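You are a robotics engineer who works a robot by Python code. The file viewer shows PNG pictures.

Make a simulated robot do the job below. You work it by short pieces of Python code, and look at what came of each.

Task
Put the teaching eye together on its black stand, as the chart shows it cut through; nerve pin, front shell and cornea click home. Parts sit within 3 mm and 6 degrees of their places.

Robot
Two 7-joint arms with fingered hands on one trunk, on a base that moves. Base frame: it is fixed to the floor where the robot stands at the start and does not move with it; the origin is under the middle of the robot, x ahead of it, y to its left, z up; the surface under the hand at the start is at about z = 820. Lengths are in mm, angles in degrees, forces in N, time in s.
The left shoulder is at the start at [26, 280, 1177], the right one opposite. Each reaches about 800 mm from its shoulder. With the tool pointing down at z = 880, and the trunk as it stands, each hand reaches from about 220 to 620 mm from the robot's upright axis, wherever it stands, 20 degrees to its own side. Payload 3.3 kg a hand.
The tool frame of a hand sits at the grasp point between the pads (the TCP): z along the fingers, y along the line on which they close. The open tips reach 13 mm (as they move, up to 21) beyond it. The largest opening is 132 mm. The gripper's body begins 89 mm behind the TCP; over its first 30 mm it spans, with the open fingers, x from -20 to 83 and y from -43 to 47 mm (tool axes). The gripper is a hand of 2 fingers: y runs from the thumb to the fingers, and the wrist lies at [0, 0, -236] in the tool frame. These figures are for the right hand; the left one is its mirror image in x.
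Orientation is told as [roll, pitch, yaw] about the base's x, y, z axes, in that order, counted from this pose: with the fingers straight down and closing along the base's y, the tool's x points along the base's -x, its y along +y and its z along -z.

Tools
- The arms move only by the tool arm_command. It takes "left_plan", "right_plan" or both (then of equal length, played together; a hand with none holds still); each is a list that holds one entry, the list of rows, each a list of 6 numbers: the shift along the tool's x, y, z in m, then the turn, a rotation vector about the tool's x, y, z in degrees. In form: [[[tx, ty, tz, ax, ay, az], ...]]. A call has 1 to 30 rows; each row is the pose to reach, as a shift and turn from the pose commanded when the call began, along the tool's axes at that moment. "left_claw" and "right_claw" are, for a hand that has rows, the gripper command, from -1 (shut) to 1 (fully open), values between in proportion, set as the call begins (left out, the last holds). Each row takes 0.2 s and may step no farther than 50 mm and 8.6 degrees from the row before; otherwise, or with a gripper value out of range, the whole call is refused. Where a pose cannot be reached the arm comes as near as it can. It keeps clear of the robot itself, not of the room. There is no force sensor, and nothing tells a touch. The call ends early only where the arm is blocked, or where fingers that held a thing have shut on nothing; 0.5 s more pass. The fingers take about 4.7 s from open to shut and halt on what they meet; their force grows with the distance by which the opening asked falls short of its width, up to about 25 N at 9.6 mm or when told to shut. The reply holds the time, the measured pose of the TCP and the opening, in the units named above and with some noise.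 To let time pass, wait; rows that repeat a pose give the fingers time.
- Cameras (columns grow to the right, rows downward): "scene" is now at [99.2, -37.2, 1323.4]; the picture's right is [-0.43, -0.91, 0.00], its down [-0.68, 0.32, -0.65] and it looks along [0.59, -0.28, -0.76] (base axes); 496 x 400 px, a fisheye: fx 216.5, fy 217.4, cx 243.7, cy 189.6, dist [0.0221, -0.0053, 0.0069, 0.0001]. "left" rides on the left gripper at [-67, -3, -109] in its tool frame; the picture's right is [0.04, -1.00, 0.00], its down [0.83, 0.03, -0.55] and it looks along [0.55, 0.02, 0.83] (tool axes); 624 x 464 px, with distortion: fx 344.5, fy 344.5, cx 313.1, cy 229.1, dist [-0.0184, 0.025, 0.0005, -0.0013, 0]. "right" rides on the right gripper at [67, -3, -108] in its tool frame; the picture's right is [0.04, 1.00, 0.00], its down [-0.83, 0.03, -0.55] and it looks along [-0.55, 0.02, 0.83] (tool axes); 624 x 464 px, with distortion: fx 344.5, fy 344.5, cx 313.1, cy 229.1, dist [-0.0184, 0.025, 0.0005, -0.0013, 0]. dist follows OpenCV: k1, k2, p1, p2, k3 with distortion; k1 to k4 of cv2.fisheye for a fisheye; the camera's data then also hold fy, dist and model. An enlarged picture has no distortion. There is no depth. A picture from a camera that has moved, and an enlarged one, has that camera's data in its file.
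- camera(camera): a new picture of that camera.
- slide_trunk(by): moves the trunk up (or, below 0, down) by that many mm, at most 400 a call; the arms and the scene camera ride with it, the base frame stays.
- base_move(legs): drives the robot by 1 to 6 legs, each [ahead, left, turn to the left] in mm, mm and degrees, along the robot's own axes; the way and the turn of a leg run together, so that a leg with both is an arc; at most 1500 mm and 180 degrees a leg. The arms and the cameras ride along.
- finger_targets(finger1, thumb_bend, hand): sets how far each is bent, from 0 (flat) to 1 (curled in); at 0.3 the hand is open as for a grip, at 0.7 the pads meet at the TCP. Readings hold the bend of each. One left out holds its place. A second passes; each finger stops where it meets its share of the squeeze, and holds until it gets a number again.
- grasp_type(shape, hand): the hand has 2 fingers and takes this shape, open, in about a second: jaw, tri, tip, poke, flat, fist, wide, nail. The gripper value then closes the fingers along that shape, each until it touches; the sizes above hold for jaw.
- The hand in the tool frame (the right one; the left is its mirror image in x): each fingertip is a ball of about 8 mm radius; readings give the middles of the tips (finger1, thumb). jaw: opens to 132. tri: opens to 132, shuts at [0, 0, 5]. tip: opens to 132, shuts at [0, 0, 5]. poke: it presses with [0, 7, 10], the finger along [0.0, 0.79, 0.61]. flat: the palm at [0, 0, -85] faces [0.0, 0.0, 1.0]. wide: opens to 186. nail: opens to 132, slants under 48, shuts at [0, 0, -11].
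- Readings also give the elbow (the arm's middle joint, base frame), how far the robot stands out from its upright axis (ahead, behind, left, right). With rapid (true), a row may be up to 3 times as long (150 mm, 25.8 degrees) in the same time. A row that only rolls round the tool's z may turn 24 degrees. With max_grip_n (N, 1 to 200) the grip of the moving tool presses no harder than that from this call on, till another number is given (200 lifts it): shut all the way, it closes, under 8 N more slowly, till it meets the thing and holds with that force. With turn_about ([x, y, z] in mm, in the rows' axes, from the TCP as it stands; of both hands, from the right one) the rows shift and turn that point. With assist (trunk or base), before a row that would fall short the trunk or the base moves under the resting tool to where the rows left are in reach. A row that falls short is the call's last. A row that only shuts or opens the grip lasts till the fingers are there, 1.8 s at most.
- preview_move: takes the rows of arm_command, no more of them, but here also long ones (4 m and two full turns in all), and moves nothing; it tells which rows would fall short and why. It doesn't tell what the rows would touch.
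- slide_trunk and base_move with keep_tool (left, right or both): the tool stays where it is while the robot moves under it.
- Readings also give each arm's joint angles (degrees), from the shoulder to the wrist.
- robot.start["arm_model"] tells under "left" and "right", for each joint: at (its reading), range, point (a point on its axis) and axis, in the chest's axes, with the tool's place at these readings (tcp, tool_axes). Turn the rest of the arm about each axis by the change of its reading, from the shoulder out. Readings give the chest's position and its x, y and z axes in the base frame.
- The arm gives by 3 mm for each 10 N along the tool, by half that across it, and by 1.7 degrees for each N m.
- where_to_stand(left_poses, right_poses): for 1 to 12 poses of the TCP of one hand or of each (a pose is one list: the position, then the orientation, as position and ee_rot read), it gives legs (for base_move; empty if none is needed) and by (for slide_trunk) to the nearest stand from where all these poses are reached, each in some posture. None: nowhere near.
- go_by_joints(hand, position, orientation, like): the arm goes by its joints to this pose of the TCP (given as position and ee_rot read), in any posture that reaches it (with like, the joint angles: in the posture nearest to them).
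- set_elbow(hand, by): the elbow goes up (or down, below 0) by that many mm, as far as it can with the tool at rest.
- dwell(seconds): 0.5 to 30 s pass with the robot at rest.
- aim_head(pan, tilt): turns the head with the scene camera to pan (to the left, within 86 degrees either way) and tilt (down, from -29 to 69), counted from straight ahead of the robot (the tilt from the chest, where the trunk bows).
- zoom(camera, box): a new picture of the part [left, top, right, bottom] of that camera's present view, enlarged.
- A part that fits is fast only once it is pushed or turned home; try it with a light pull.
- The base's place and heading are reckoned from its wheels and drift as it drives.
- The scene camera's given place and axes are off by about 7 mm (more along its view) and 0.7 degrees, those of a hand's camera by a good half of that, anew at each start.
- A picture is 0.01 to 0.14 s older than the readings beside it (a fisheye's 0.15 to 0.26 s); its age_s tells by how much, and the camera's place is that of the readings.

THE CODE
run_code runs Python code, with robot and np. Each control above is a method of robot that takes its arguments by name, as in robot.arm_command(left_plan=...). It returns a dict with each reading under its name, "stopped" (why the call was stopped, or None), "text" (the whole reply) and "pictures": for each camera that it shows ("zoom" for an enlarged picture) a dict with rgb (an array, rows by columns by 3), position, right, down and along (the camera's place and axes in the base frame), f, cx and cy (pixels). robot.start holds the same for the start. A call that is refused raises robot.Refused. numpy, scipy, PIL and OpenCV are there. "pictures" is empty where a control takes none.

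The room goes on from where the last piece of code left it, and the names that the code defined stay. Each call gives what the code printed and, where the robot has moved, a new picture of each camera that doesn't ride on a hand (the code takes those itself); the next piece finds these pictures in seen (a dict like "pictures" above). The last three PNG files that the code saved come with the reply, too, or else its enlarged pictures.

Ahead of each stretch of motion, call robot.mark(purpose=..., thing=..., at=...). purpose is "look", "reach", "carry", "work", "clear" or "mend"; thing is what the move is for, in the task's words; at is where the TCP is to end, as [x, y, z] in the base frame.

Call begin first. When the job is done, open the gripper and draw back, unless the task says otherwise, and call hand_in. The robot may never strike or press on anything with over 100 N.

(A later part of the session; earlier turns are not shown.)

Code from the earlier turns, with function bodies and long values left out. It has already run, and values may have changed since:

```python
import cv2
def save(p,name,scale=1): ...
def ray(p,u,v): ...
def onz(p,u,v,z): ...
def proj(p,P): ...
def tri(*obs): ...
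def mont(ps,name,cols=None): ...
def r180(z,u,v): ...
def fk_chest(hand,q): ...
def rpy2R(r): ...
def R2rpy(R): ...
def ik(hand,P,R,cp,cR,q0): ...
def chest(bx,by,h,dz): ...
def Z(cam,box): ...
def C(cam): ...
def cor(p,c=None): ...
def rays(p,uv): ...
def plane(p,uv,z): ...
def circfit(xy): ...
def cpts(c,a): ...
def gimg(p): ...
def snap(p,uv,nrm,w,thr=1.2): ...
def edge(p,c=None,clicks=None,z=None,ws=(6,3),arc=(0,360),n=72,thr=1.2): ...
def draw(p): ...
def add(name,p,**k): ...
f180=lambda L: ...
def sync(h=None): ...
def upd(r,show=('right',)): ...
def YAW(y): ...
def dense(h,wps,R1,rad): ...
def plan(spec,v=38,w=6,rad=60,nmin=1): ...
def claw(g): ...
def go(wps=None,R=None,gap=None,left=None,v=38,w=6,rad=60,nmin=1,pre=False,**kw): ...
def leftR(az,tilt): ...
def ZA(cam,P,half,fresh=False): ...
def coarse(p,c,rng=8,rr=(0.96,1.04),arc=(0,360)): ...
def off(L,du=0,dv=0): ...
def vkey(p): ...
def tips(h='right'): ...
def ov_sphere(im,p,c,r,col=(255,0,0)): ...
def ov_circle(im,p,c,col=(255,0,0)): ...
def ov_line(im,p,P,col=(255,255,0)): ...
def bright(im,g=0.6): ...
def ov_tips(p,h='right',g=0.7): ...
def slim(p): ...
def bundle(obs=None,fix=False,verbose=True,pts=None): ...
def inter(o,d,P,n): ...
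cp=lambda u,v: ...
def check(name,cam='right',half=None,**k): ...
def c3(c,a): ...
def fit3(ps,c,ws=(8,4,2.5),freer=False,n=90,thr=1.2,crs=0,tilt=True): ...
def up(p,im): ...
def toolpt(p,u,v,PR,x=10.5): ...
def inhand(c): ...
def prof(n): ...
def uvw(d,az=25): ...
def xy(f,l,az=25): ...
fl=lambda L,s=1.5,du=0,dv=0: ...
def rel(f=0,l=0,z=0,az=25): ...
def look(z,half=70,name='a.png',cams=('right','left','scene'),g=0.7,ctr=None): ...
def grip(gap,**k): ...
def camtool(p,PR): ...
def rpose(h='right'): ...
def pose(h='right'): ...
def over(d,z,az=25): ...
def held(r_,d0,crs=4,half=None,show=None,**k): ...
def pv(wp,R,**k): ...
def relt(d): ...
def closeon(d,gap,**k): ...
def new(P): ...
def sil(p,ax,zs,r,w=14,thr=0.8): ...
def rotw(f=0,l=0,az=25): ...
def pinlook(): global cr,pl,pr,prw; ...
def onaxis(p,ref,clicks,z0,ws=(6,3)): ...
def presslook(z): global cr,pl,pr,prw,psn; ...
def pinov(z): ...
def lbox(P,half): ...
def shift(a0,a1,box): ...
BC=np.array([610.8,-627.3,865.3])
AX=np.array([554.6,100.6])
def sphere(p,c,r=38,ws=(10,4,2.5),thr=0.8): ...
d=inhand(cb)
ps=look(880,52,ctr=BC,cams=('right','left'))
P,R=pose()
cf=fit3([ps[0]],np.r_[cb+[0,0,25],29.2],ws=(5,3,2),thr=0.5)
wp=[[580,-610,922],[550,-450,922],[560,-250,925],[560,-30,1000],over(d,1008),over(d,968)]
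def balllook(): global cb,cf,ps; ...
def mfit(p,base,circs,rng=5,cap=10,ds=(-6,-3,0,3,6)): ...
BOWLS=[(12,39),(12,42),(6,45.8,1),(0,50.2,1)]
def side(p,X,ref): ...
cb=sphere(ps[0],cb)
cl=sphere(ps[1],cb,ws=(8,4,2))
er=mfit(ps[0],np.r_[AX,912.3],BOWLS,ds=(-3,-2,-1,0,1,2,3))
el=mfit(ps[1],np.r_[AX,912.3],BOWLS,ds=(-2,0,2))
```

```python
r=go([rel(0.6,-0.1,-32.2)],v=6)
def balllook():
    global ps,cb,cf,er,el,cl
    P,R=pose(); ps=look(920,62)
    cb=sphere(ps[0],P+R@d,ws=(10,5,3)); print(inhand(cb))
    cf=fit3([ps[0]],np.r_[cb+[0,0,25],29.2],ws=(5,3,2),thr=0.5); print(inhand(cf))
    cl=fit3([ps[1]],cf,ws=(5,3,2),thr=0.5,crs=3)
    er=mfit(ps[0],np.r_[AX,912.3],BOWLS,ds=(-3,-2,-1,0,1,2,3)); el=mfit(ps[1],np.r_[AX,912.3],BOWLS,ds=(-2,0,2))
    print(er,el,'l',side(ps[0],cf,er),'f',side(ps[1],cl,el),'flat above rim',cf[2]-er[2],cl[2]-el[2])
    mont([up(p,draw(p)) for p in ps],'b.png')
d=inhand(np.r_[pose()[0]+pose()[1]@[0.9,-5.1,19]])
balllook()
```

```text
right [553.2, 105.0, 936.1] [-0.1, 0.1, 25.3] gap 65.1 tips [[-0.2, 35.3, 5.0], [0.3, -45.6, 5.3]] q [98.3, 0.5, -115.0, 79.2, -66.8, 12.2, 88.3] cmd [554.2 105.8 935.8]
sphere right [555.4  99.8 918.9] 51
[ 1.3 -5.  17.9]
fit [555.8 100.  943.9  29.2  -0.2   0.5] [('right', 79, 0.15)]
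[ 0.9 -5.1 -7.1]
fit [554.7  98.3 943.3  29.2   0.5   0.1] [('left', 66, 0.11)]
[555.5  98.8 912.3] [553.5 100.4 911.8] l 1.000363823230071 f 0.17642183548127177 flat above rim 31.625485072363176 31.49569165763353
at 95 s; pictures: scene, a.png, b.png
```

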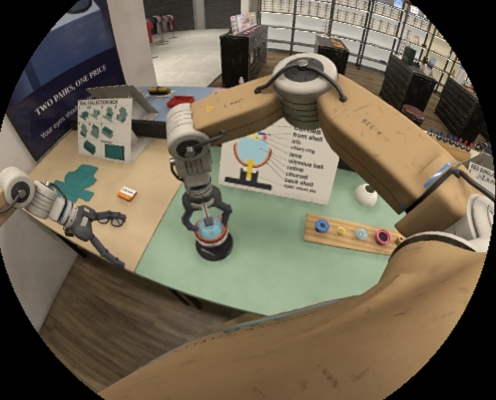

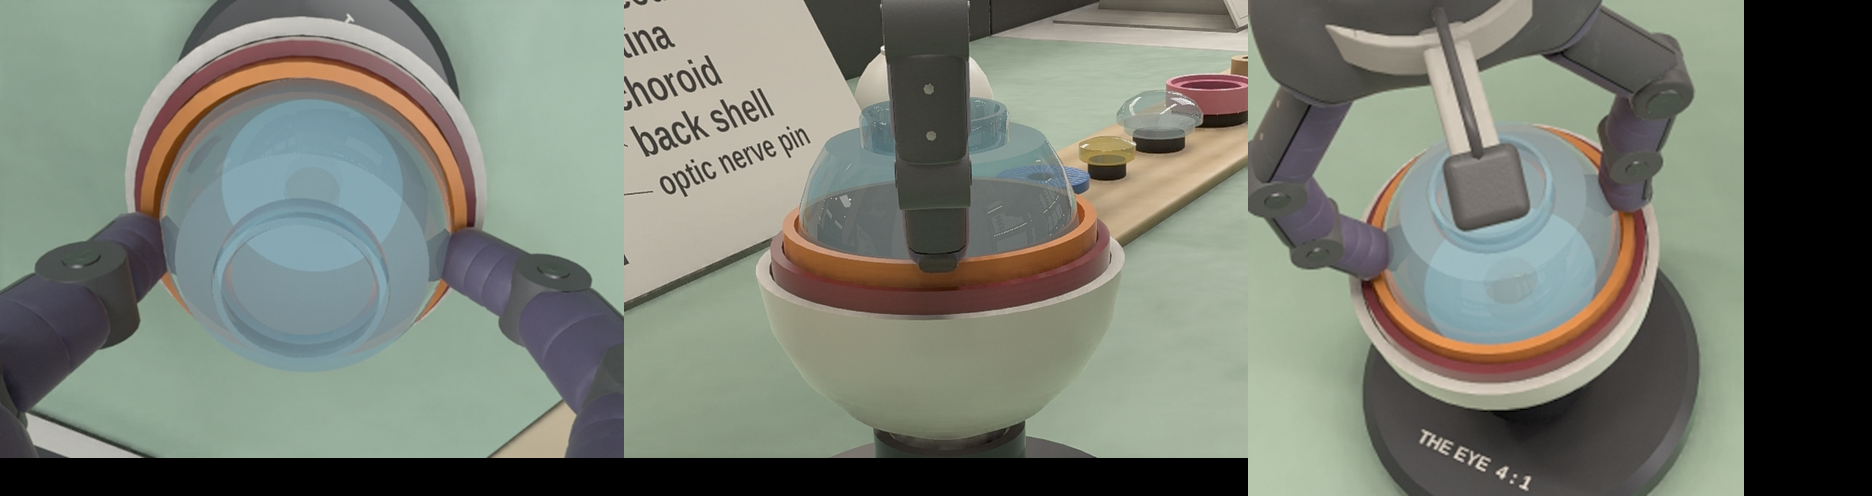

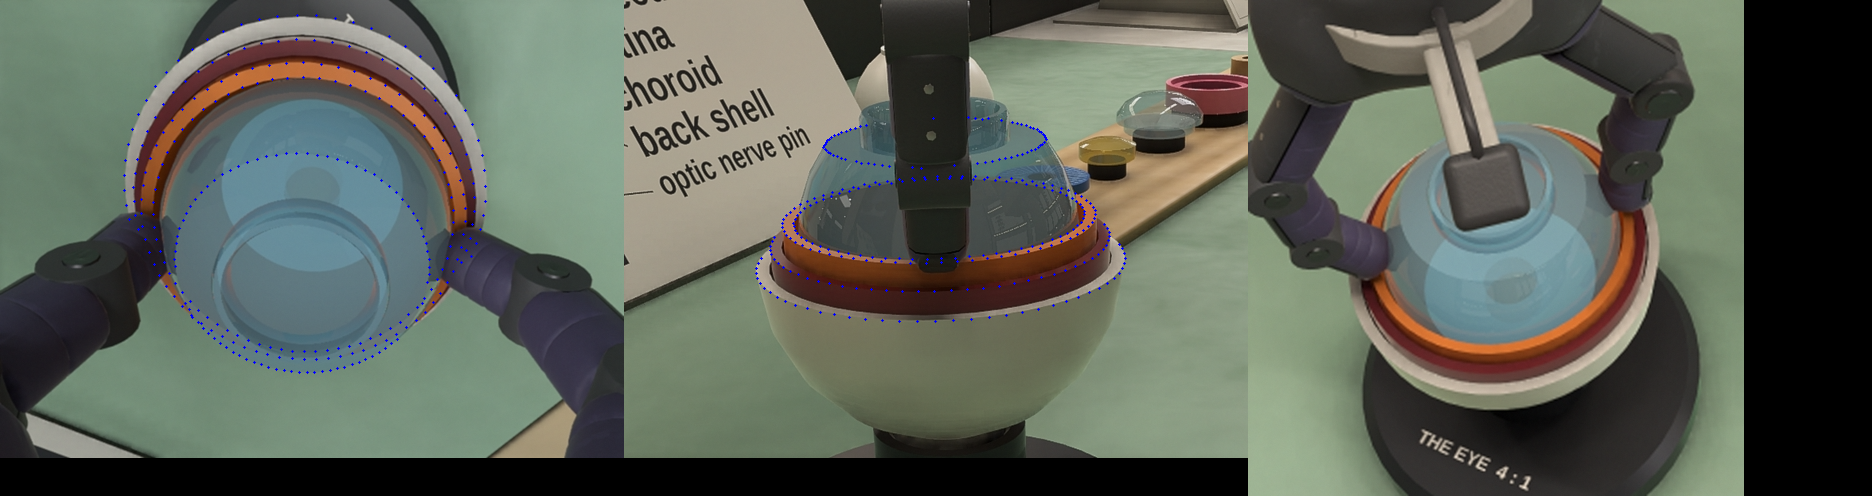

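```python
robot.mark(purpose='clear',thing='vitreous ball',at=[554,106,965])
grip(90)
d=np.array([0.9,-5.5,24.5]); balllook()
LENS=np.array([645,-312.5,838.2])
pp=[ZA('left',LENS+[0,0,4],35),ZA('scene',LENS,40)]
for p in pp: print(mfit(p,LENS,[(0,16,1),(7,16),(0,11)],ds=(0,)))
mont([up(p,draw(p)) for p in pp],'c.png')
```

```text
right [553.1, 104.6, 935.7] [-0.1, 0.1, 25.3] gap 88.7 tips [[0.2, 52.0, 4.2], [-0.4, -54.3, 5.1]] q [98.3, 0.6, -115.0, 79.3, -66.8, 12.1, 88.3] cmd [554.2 105.8 935.8]
sphere right [555.6  99.1 912.7] 47
[ 1.  -5.4 23.7]
fit [556.4  99.6 937.5  29.2   0.2  -1.4] [('right', 66, 0.37)]
[ 0.1 -5.4 -1.1]
fit [555.2  98.3 936.1  29.2  -0.2   0.5] [('left', 71, 0.2)]
[555.8  98.3 912.3] [553.6 100.3 912. ] l 0.915892823557059 f 0.6377672172448827 flat above rim 25.22057304405041 24.030307450836744
[ 643.1 -313.   837.6]
[ 646.1 -312.3  839.2]
at 97 s; pictures: scene, a.png, b.png, c.png
```

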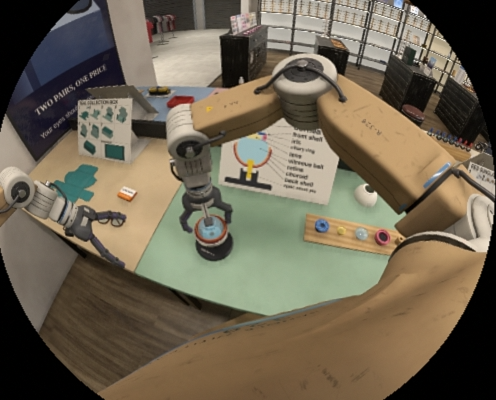

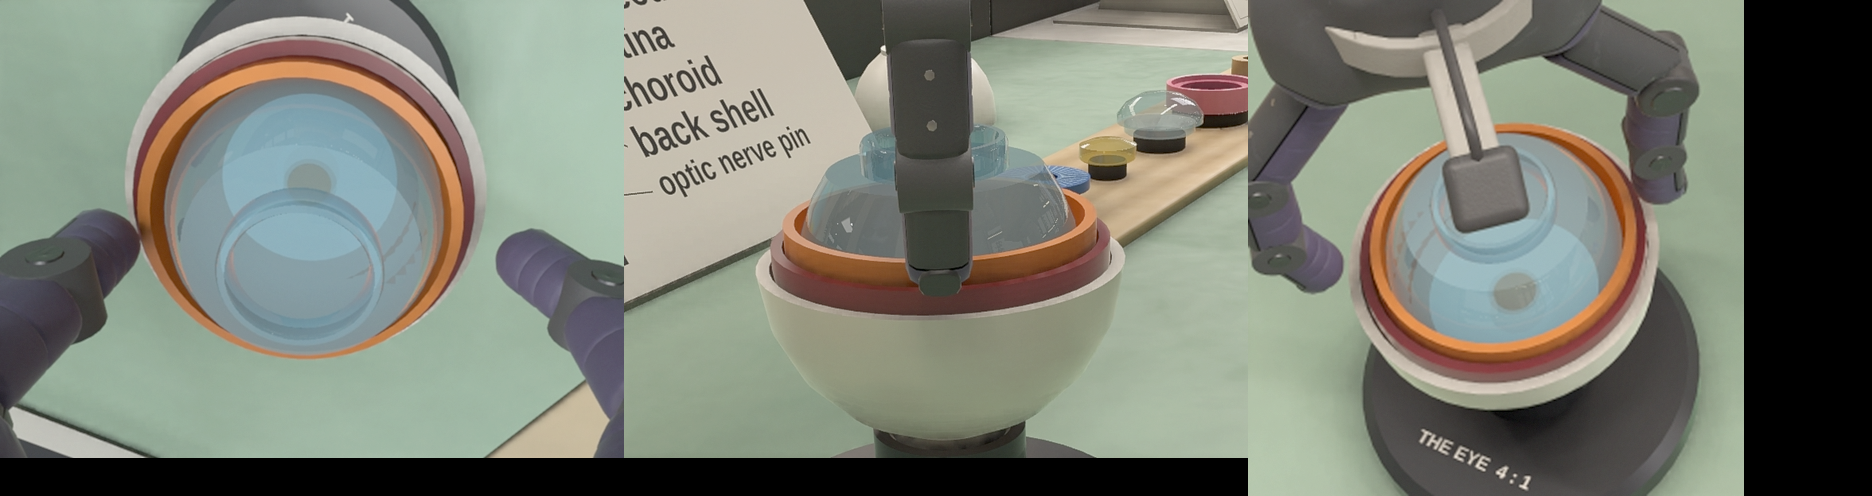

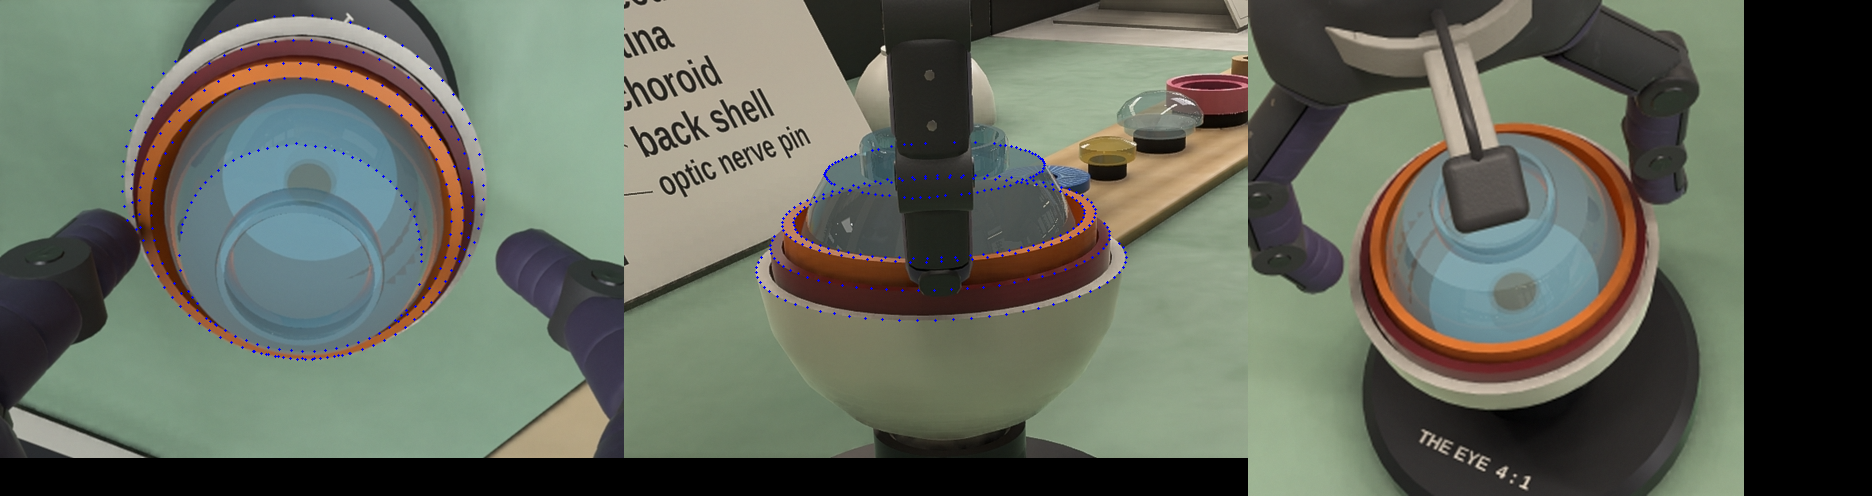

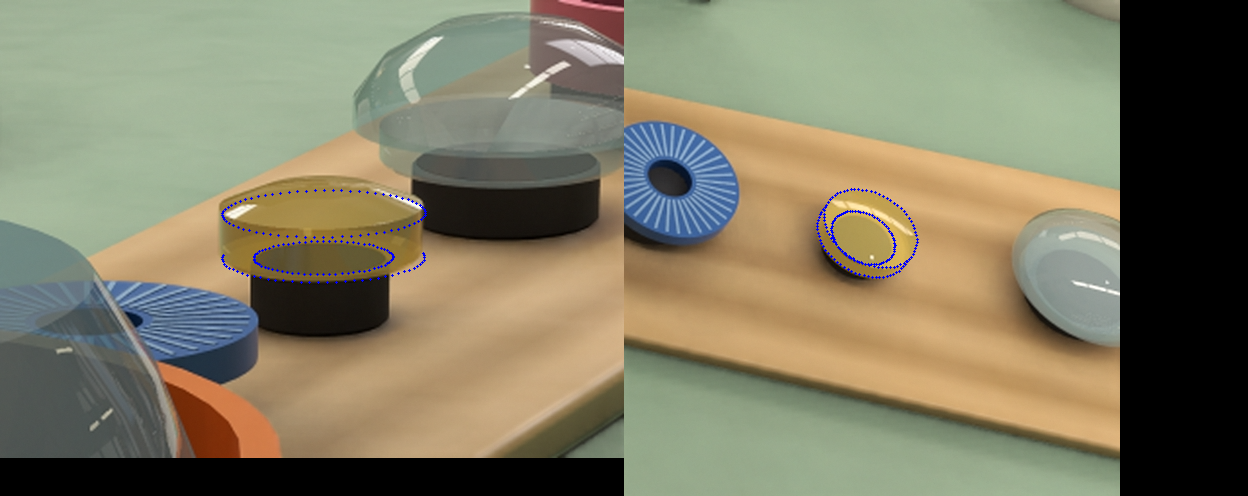

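```python
go([rel(z=30)],nmin=2)
LENS=np.array([645,-312.5,838.2]); G=LENS+[0,0,12.5]
robot.mark(purpose='reach',thing='lens',at=[float(x) for x in G])
wp=[rel(0,-25,10),[595,-60,970],G+[0,0,50],G]
pv(wp,YAW(25),v=42,rad=35)
r=go(wp,YAW(25),v=42,rad=35,gap=48,max_grip_n=8)
ps=look(843,32,ctr=LENS)
LM=[(0,16,1),(7.5,16)]
c=mfit(ps[0],LENS,LM+[(0,11),(-10,11,1)],ds=(-4,-3,-2,-1,0,1,2,3,4),rng=4); print(c,inhand(c))
mont([draw(ps[0]),up(ps[1],ov_tips(ps[1]))],'b.png')
```

```text
right [551.1, 104.7, 966.9] [0.0, 0.1, 25.3] gap 89.0 tips [[0.2, 52.0, 4.2], [-0.4, -54.3, 5.1]] q [102.9, 1.4, -114.0, 82.4, -68.0, 15.2, 90.3] cmd [554.2 105.8 965.8]
14 every row is in reach
right [646.0, -312.3, 849.6] [0.0, 0.1, 25.3] gap 47.6 tips [[-0.3, 32.7, 5.0], [-0.1, -33.4, 4.9]] q [89.4, 79.2, -123.5, 108.4, -56.8, -10.6, 34.9] cmd [ 645.  -312.5  850.7]
[ 645.8 -313.2  839.6] [-0.1  1.  10.6]
at 101 s; pictures: scene, a.png, b.png
```

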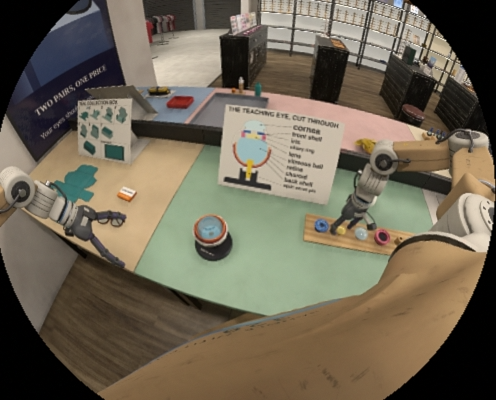

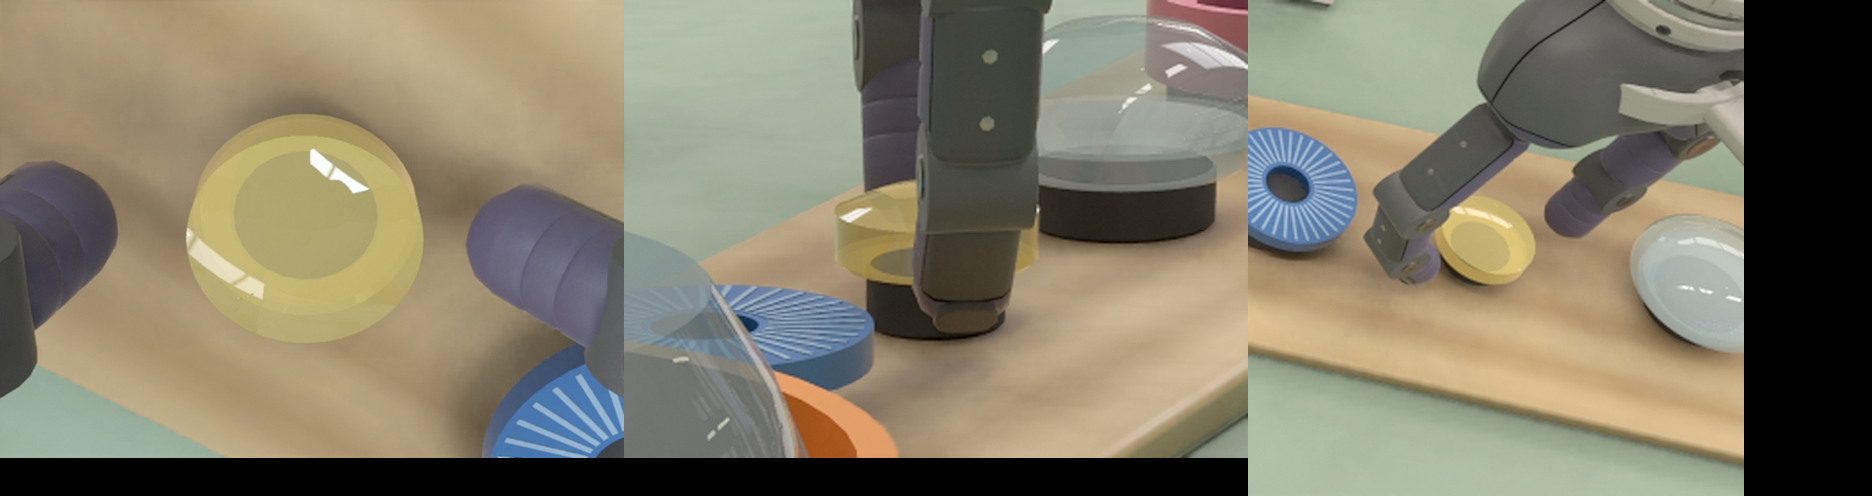

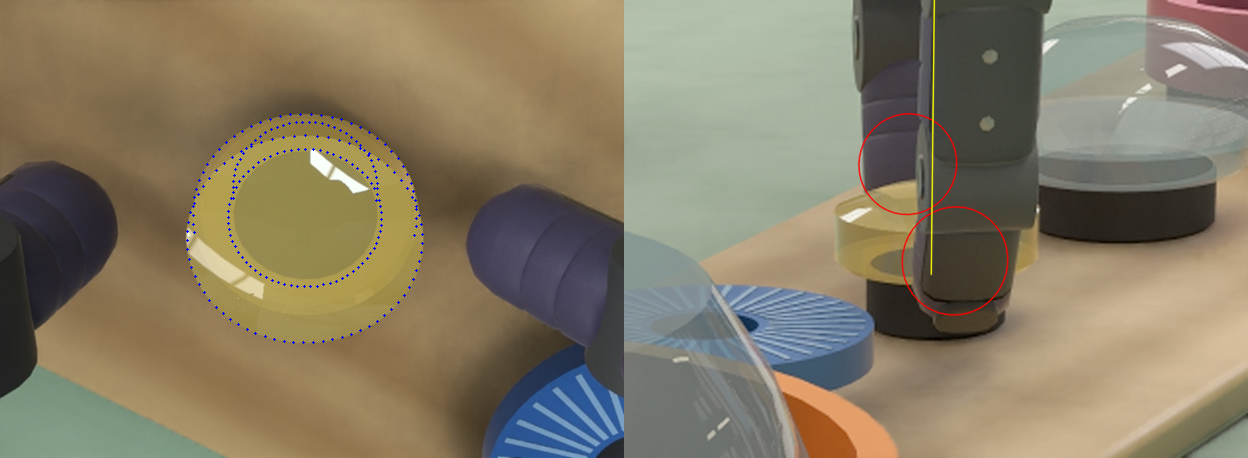

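```python
closeon([-0.2,1.6,-0.8],28,n=4)
ps=look(843,32,ctr=LENS)
P,R=pose()
c=mfit(ps[0],P+R@[0,-.5,11.4],LM,ds=(-4,-3,-2,-1,0,1,2,3,4),rng=5); print(c,inhand(c))
ct=fit3([ps[0]],np.r_[c+[0,0,7.5],16],ws=(4,2),thr=0.6); print(inhand(ct))
mont([draw(ps[0]),ov_tips(ps[0])],'b.png')
```

```text
right [646.2, -310.9, 850.9] [0.0, 0.1, 25.3] gap 30.8 tips [[0.2, 21.9, 3.7], [-0.1, -22.8, 4.4]] q [89.6, 79.1, -123.4, 108.6, -57.2, -10.6, 35.3] cmd [ 644.5 -311.   851.5]
[ 644.1 -311.6  842.7] [ 1.4 -0.1  9.9]
fit [ 644.1 -311.6  850.    16.    -0.5   -0. ] [('right', 73, 0.11)]
[ 1.4 -0.2  2.7]
at 102 s; pictures: scene, a.png, b.png
```

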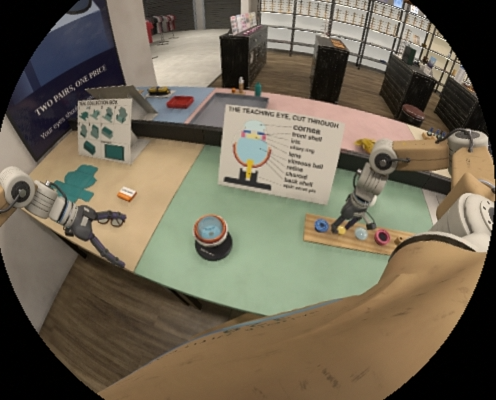

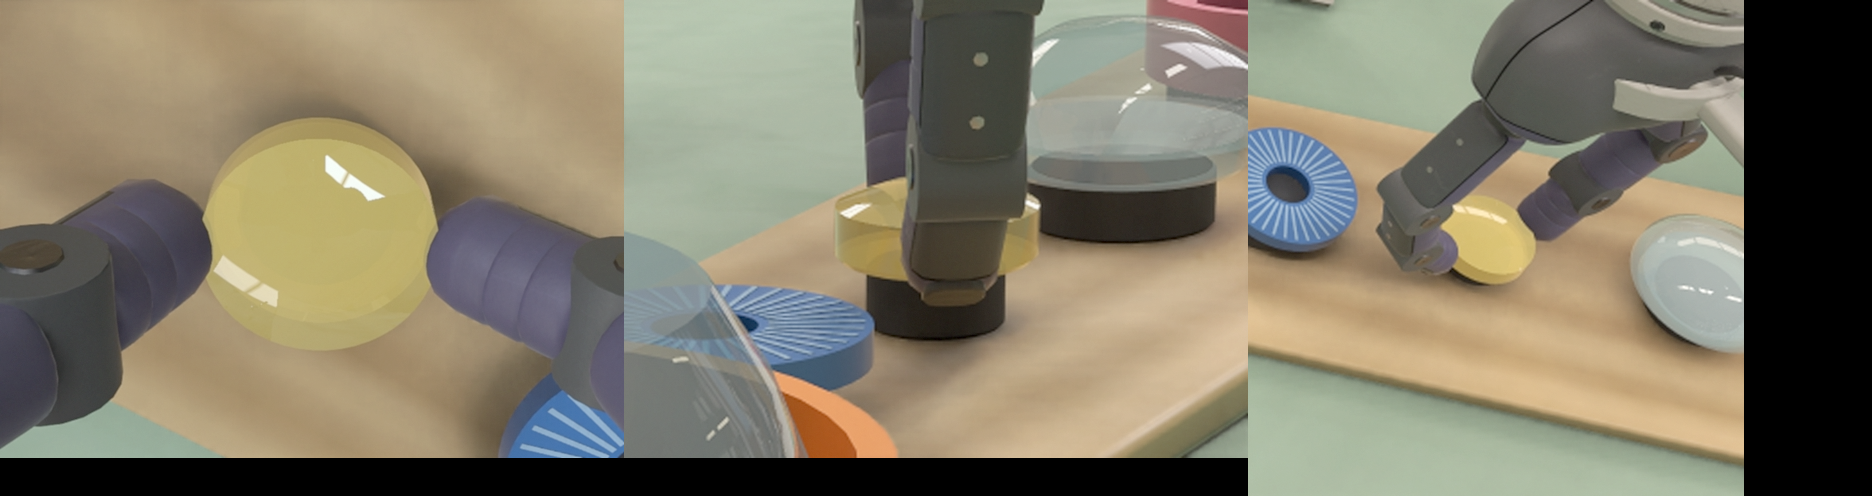

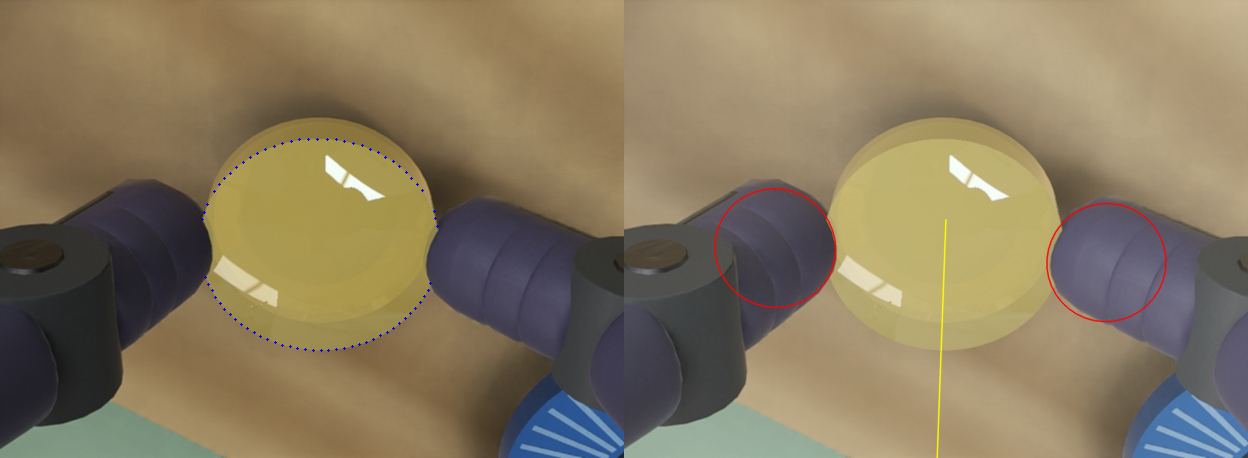

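```python
d=np.array([1.0,-0.2,10.3]); AX=np.array([554.8,101.0])
robot.mark(purpose='carry',thing='lens',at=[float(x) for x in over(d,955)])
wp=[rel(z=50),[590,-40,982],over(d,990),over(d,962)]
r=go(wp,YAW(25),v=38,rad=30)
def lenslook():
    global ps,c,ct,cf,cfl,cl
    P,R=pose(); ps=look(945,36)
    c=mfit(ps[0],P+R@d,LM,ds=(-3,-2,-1,0,1,2,3),rng=3); ps[0]['_e']=[]
    ct=fit3([ps[0]],np.r_[c+[0,0,7.5],16],ws=(4,2),thr=0.6); print(inhand(ct)); e0=ps[0]['_e']
    cf=fit3([ps[0]],np.r_[AX,937,29.2],ws=(5,3,2),thr=0.5,crs=4,tilt=False); ps[0]['_e']+=e0
    cfl=fit3([ps[1]],np.r_[AX,937,29.2],ws=(5,3,2),thr=0.5,crs=3,tilt=False)
    cl=mfit(ps[1],c,LM,ds=(0,),rng=3)
    print('l',side(ps[0],ct,cf[:3]),'f',side(ps[1],cl,cfl[:3]),uvw(ct[:2]-cf[:2]),'h',ct[2]-7.5-cf[2],cl[2]-cfl[2])
    mont([up(p,draw(p)) for p in ps[:2]],'b.png')
lenslook()
```

```text
right [556.3, 105.7, 962.7] [0.1, 0.0, 25.2] gap 29.0 tips [[-0.4, 22.2, 4.6], [-0.1, -22.8, 4.4]] q [101.4, 1.7, -113.1, 81.2, -68.9, 14.1, 88.7] cmd [555.6 101.6 962. ]
fit [555.5 104.2 960.1  16.   -0.7  -0.3] [('right', 73, 0.14)]
[ 1.3 -0.2  3.3]
fit [555.4  99.2 944.6  29.2   0.    0. ] [('right', 46, 0.77)]
fit [555.3  98.4 936.1  29.2   0.    0. ] [('left', 70, 0.82)]
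l 4.459282223387297 f 1.1614557848582452 [2.2 4.5] h 8.054833843063761 14.787256037115299
at 106 s; pictures: scene, a.png, b.png
```

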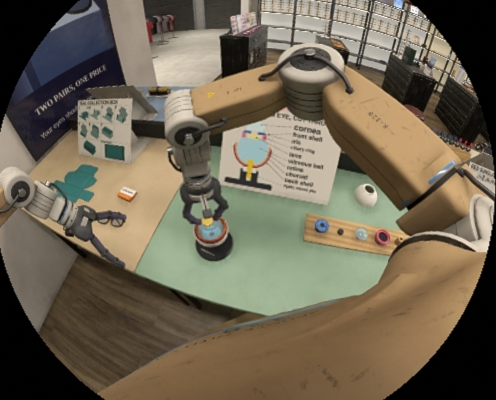

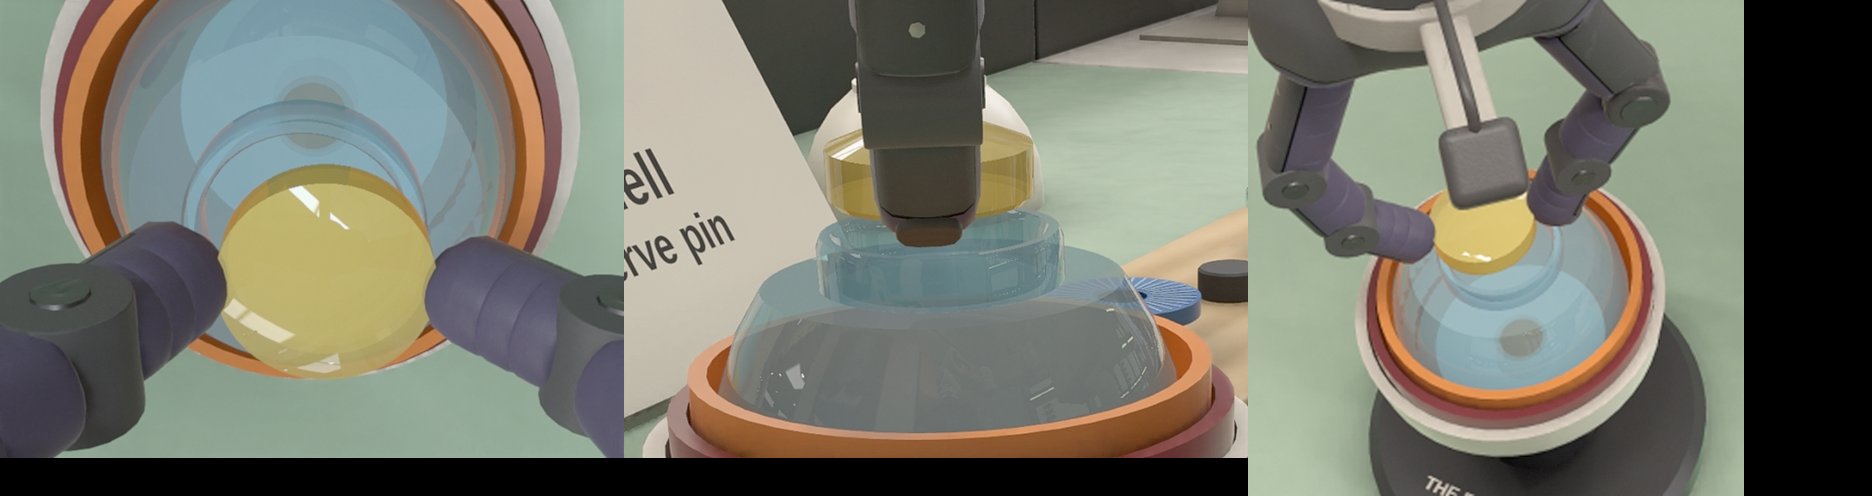

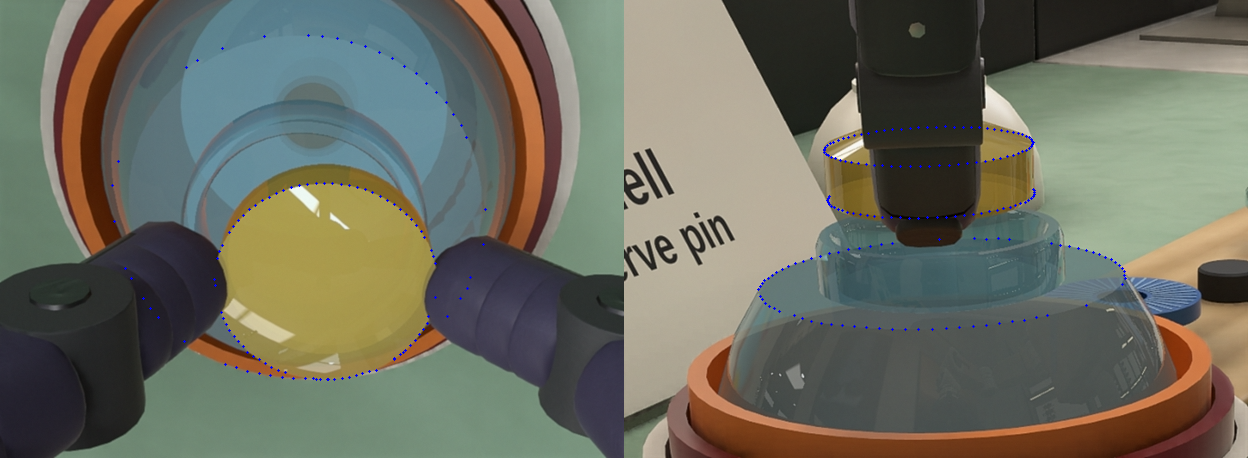

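```python
r=go([rel(0,-1.0,-2.5)],nmin=3)
FLAT=[(0,29.2),(0,19.3,1),(6.8,19.3),(6.8,16.6)]
def lenslook():
    global ps,c,ct,cf,cfl,cl
    P,R=pose(); ps=look(945,36)
    c=mfit(ps[0],P+R@d,LM,ds=(-3,-2,-1,0,1,2,3),rng=3); ps[0]['_e']=[]
    ct=fit3([ps[0]],np.r_[c+[0,0,7.5],16],ws=(4,2),thr=0.6); print(inhand(ct))
    pw=ZA('right',np.r_[AX,920],62); er=mfit(pw,np.r_[AX,912.3],BOWLS,ds=(-3,-2,-1,0,1,2,3))
    cf=mfit(ps[0],er+[0,0,24.7],FLAT,ds=(0,),rng=1.5); print('collar vs bowls',uvw(cf[:2]-er[:2]))
    cfl=mfit(ps[1],np.r_[AX,937],FLAT,ds=(0,),rng=3)
    cl=mfit(ps[1],c,LM,ds=(0,),rng=3)
    print('l',side(ps[0],ct,cf[:3]),'f',side(ps[1],cl,cfl[:3]),uvw(ct[:2]-cf[:2]),'h',ct[2]-7.5-cf[2],cl[2]-cfl[2])
    mont([up(p,draw(p)) for p in ps[:2]],'b.png')
lenslook()
```

```text
right [554.7, 101.3, 959.0] [0.2, -0.1, 25.2] gap 29.0 tips [[-0.4, 22.2, 4.6], [-0.1, -22.8, 4.4]] q [101.0, 2.6, -113.0, 82.5, -68.7, 13.1, 89.1] cmd [556.  100.7 959.5]
fit [555.   99.2 957.8  16.   -0.5  -0.9] [('right', 74, 0.19)]
[ 1.2 -0.2  3.5]
collar vs bowls [0.9 0.5]
l 0.3222460615657909 f -0.4607489277997307 [-1.   0.3] h 11.854822231901153 11.340809164847542
at 108 s; pictures: scene, a.png, b.png
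```

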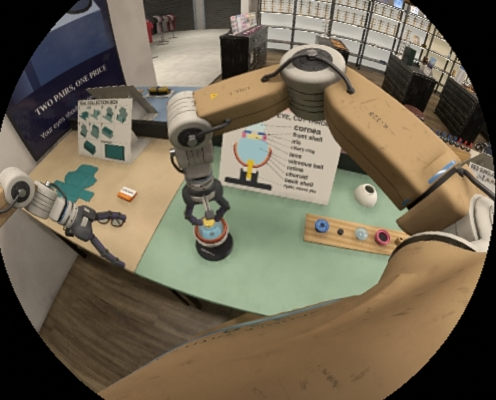

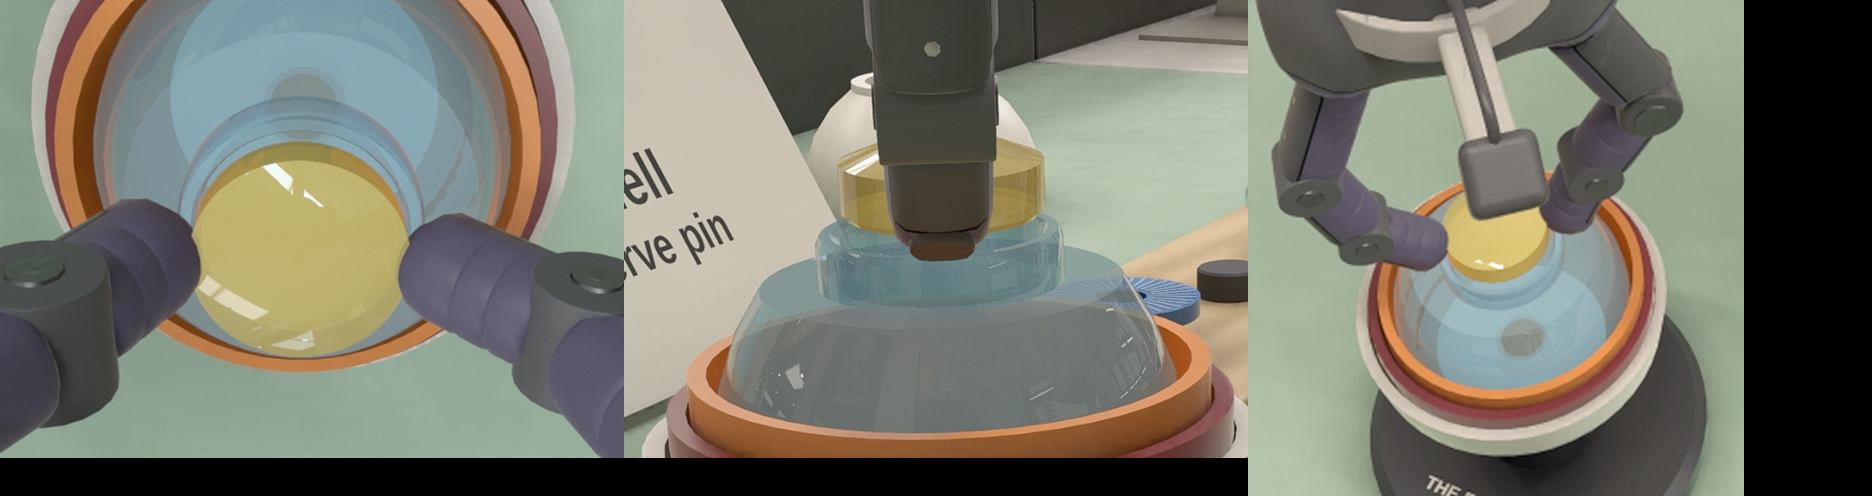

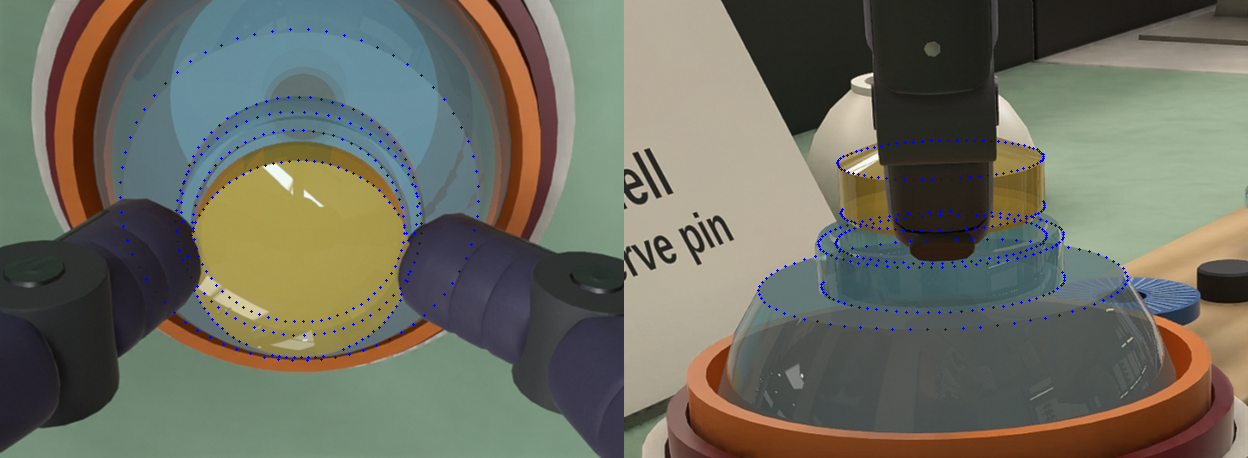

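```python
r=go([rel(0.45,-0.2,-4.4)],nmin=3)
lenslook()
```

```text
right [555.6, 100.9, 956.8] [0.2, 0.0, 25.2] gap 29.3 tips [[-0.4, 22.2, 4.6], [-0.1, -22.8, 4.4]] q [100.6, 2.7, -113.3, 82.4, -68.4, 12.8, 88.9] cmd [556.5 100.7 955.1]
fit [556.   98.3 951.9  16.   -0.5  -0.5] [('right', 75, 0.08)]
[ 1.3 -0.1  3.4]
collar vs bowls [0.9 0.5]
l -0.5923584241513674 f -0.47505656795708534 [-0.8 -0.6] h 8.165991739921537 6.282930615196165
at 108 s; pictures: scene, a.png, b.png
```

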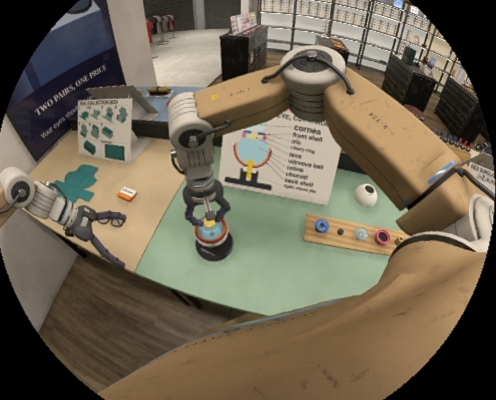

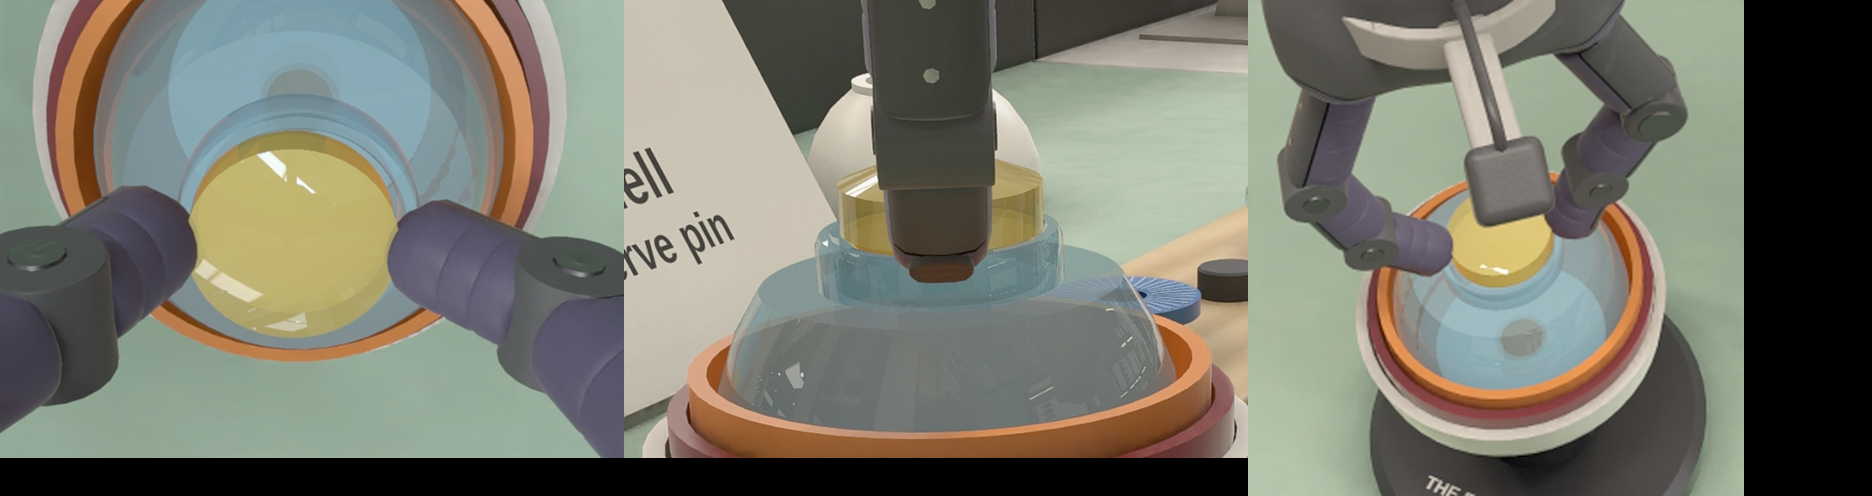

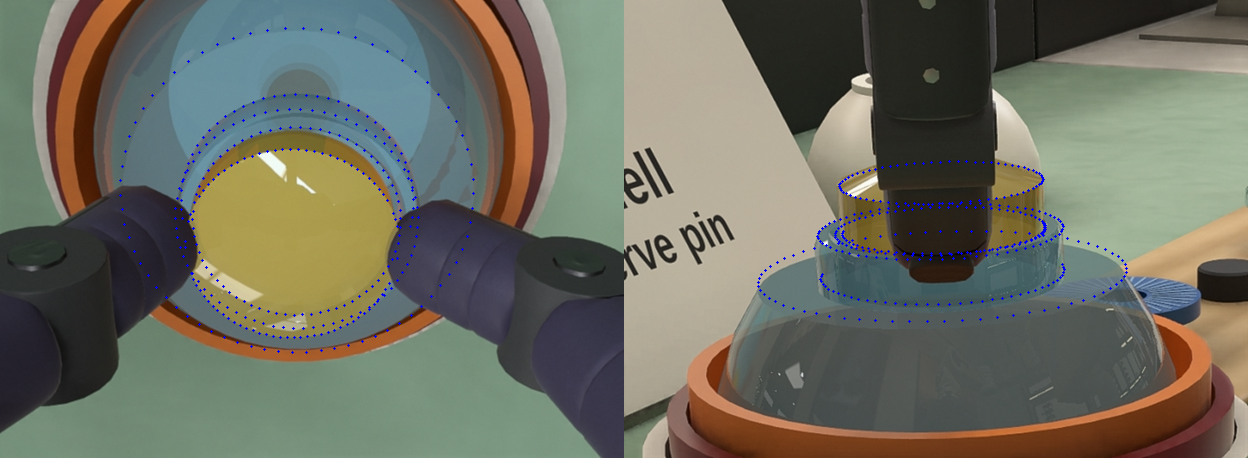

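```python
robot.mark(purpose='clear',thing='lens',at=[556,101,975])
closeon([-0.3,0.35,0.4],44,n=2)
ps=look(942,36)
```

```text
right [556.2, 100.1, 954.2] [0.2, 0.0, 25.2] gap 44.7 tips [[0.3, 30.7, 4.9], [0.0, -30.5, 4.5]] q [100.4, 2.6, -113.3, 82.2, -68.3, 12.7, 88.9] cmd [556.7 101.2 954.7]
at 110 s; pictures: scene, a.png
```

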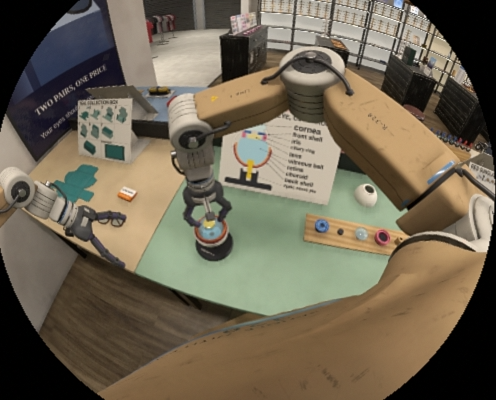

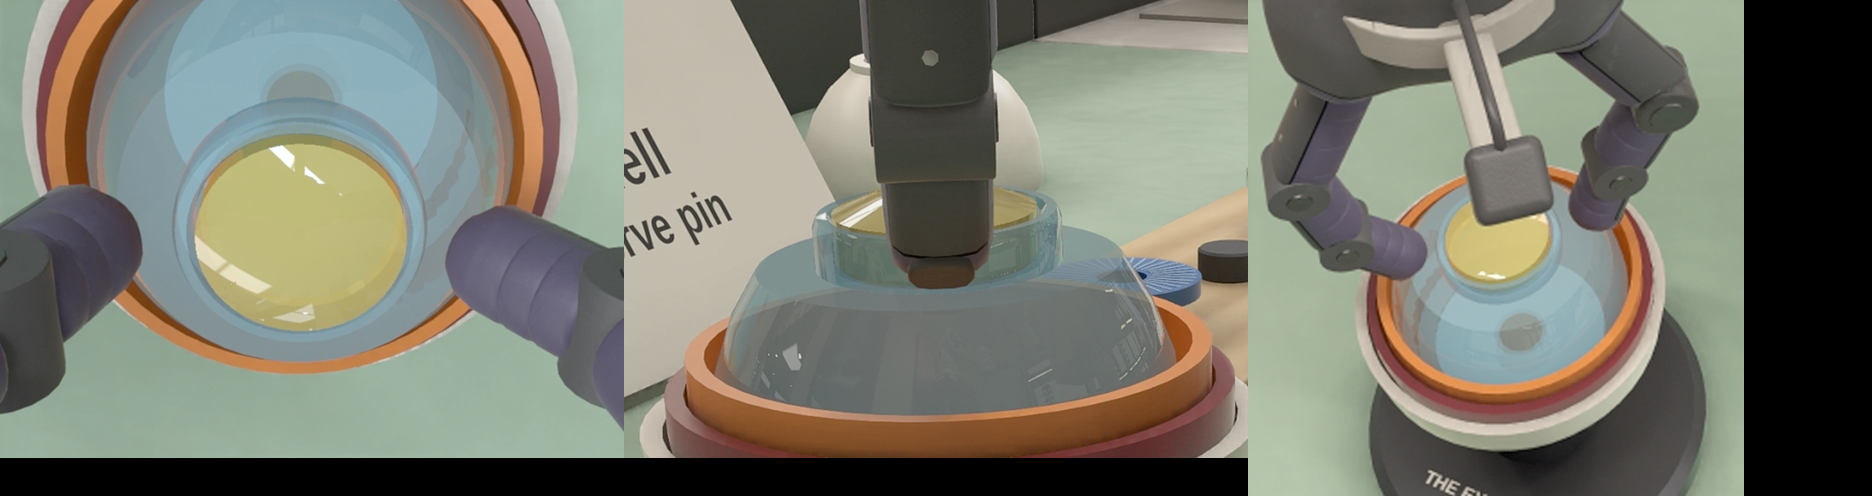

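```python
RING=np.array([626.1,-472.2,838.3]); G=RING+[0,0,14.3]
robot.mark(purpose='reach',thing='ciliary ring',at=[float(x) for x in G])
wp=[rel(z=36),[590,-70,972],[620,-330,910],G+[0,0,45],G]
pv(wp,YAW(35),v=42,rad=30)
r=go(wp,YAW(35),v=42,rad=30,gap=74)
RM=[(15,29),(15,25.6),(12,20),(0,29,1)]
ps=look(848,42,ctr=RING)
c=mfit(ps[0],RING,RM,ds=(-4,-3,-2,-1,0,1,2,3,4),rng=4); print(c,inhand(c))
mont([draw(ps[0]),up(ps[1],ov_tips(ps[1]))],'b.png')
```

```text
18 every row is in reach
right [628.0, -472.7, 849.9] [0.0, -0.1, 35.1] gap 73.3 tips [[0.3, 45.5, 5.0], [-0.1, -45.1, 4.8]] q [92.2, 103.0, -124.7, 96.5, -57.1, -4.0, -8.5] cmd [ 626.1 -472.2  852.6]
[ 628.1 -471.1  838.6] [ 0.5  1.8 12. ]
at 114 s; pictures: scene, a.png, b.png
```

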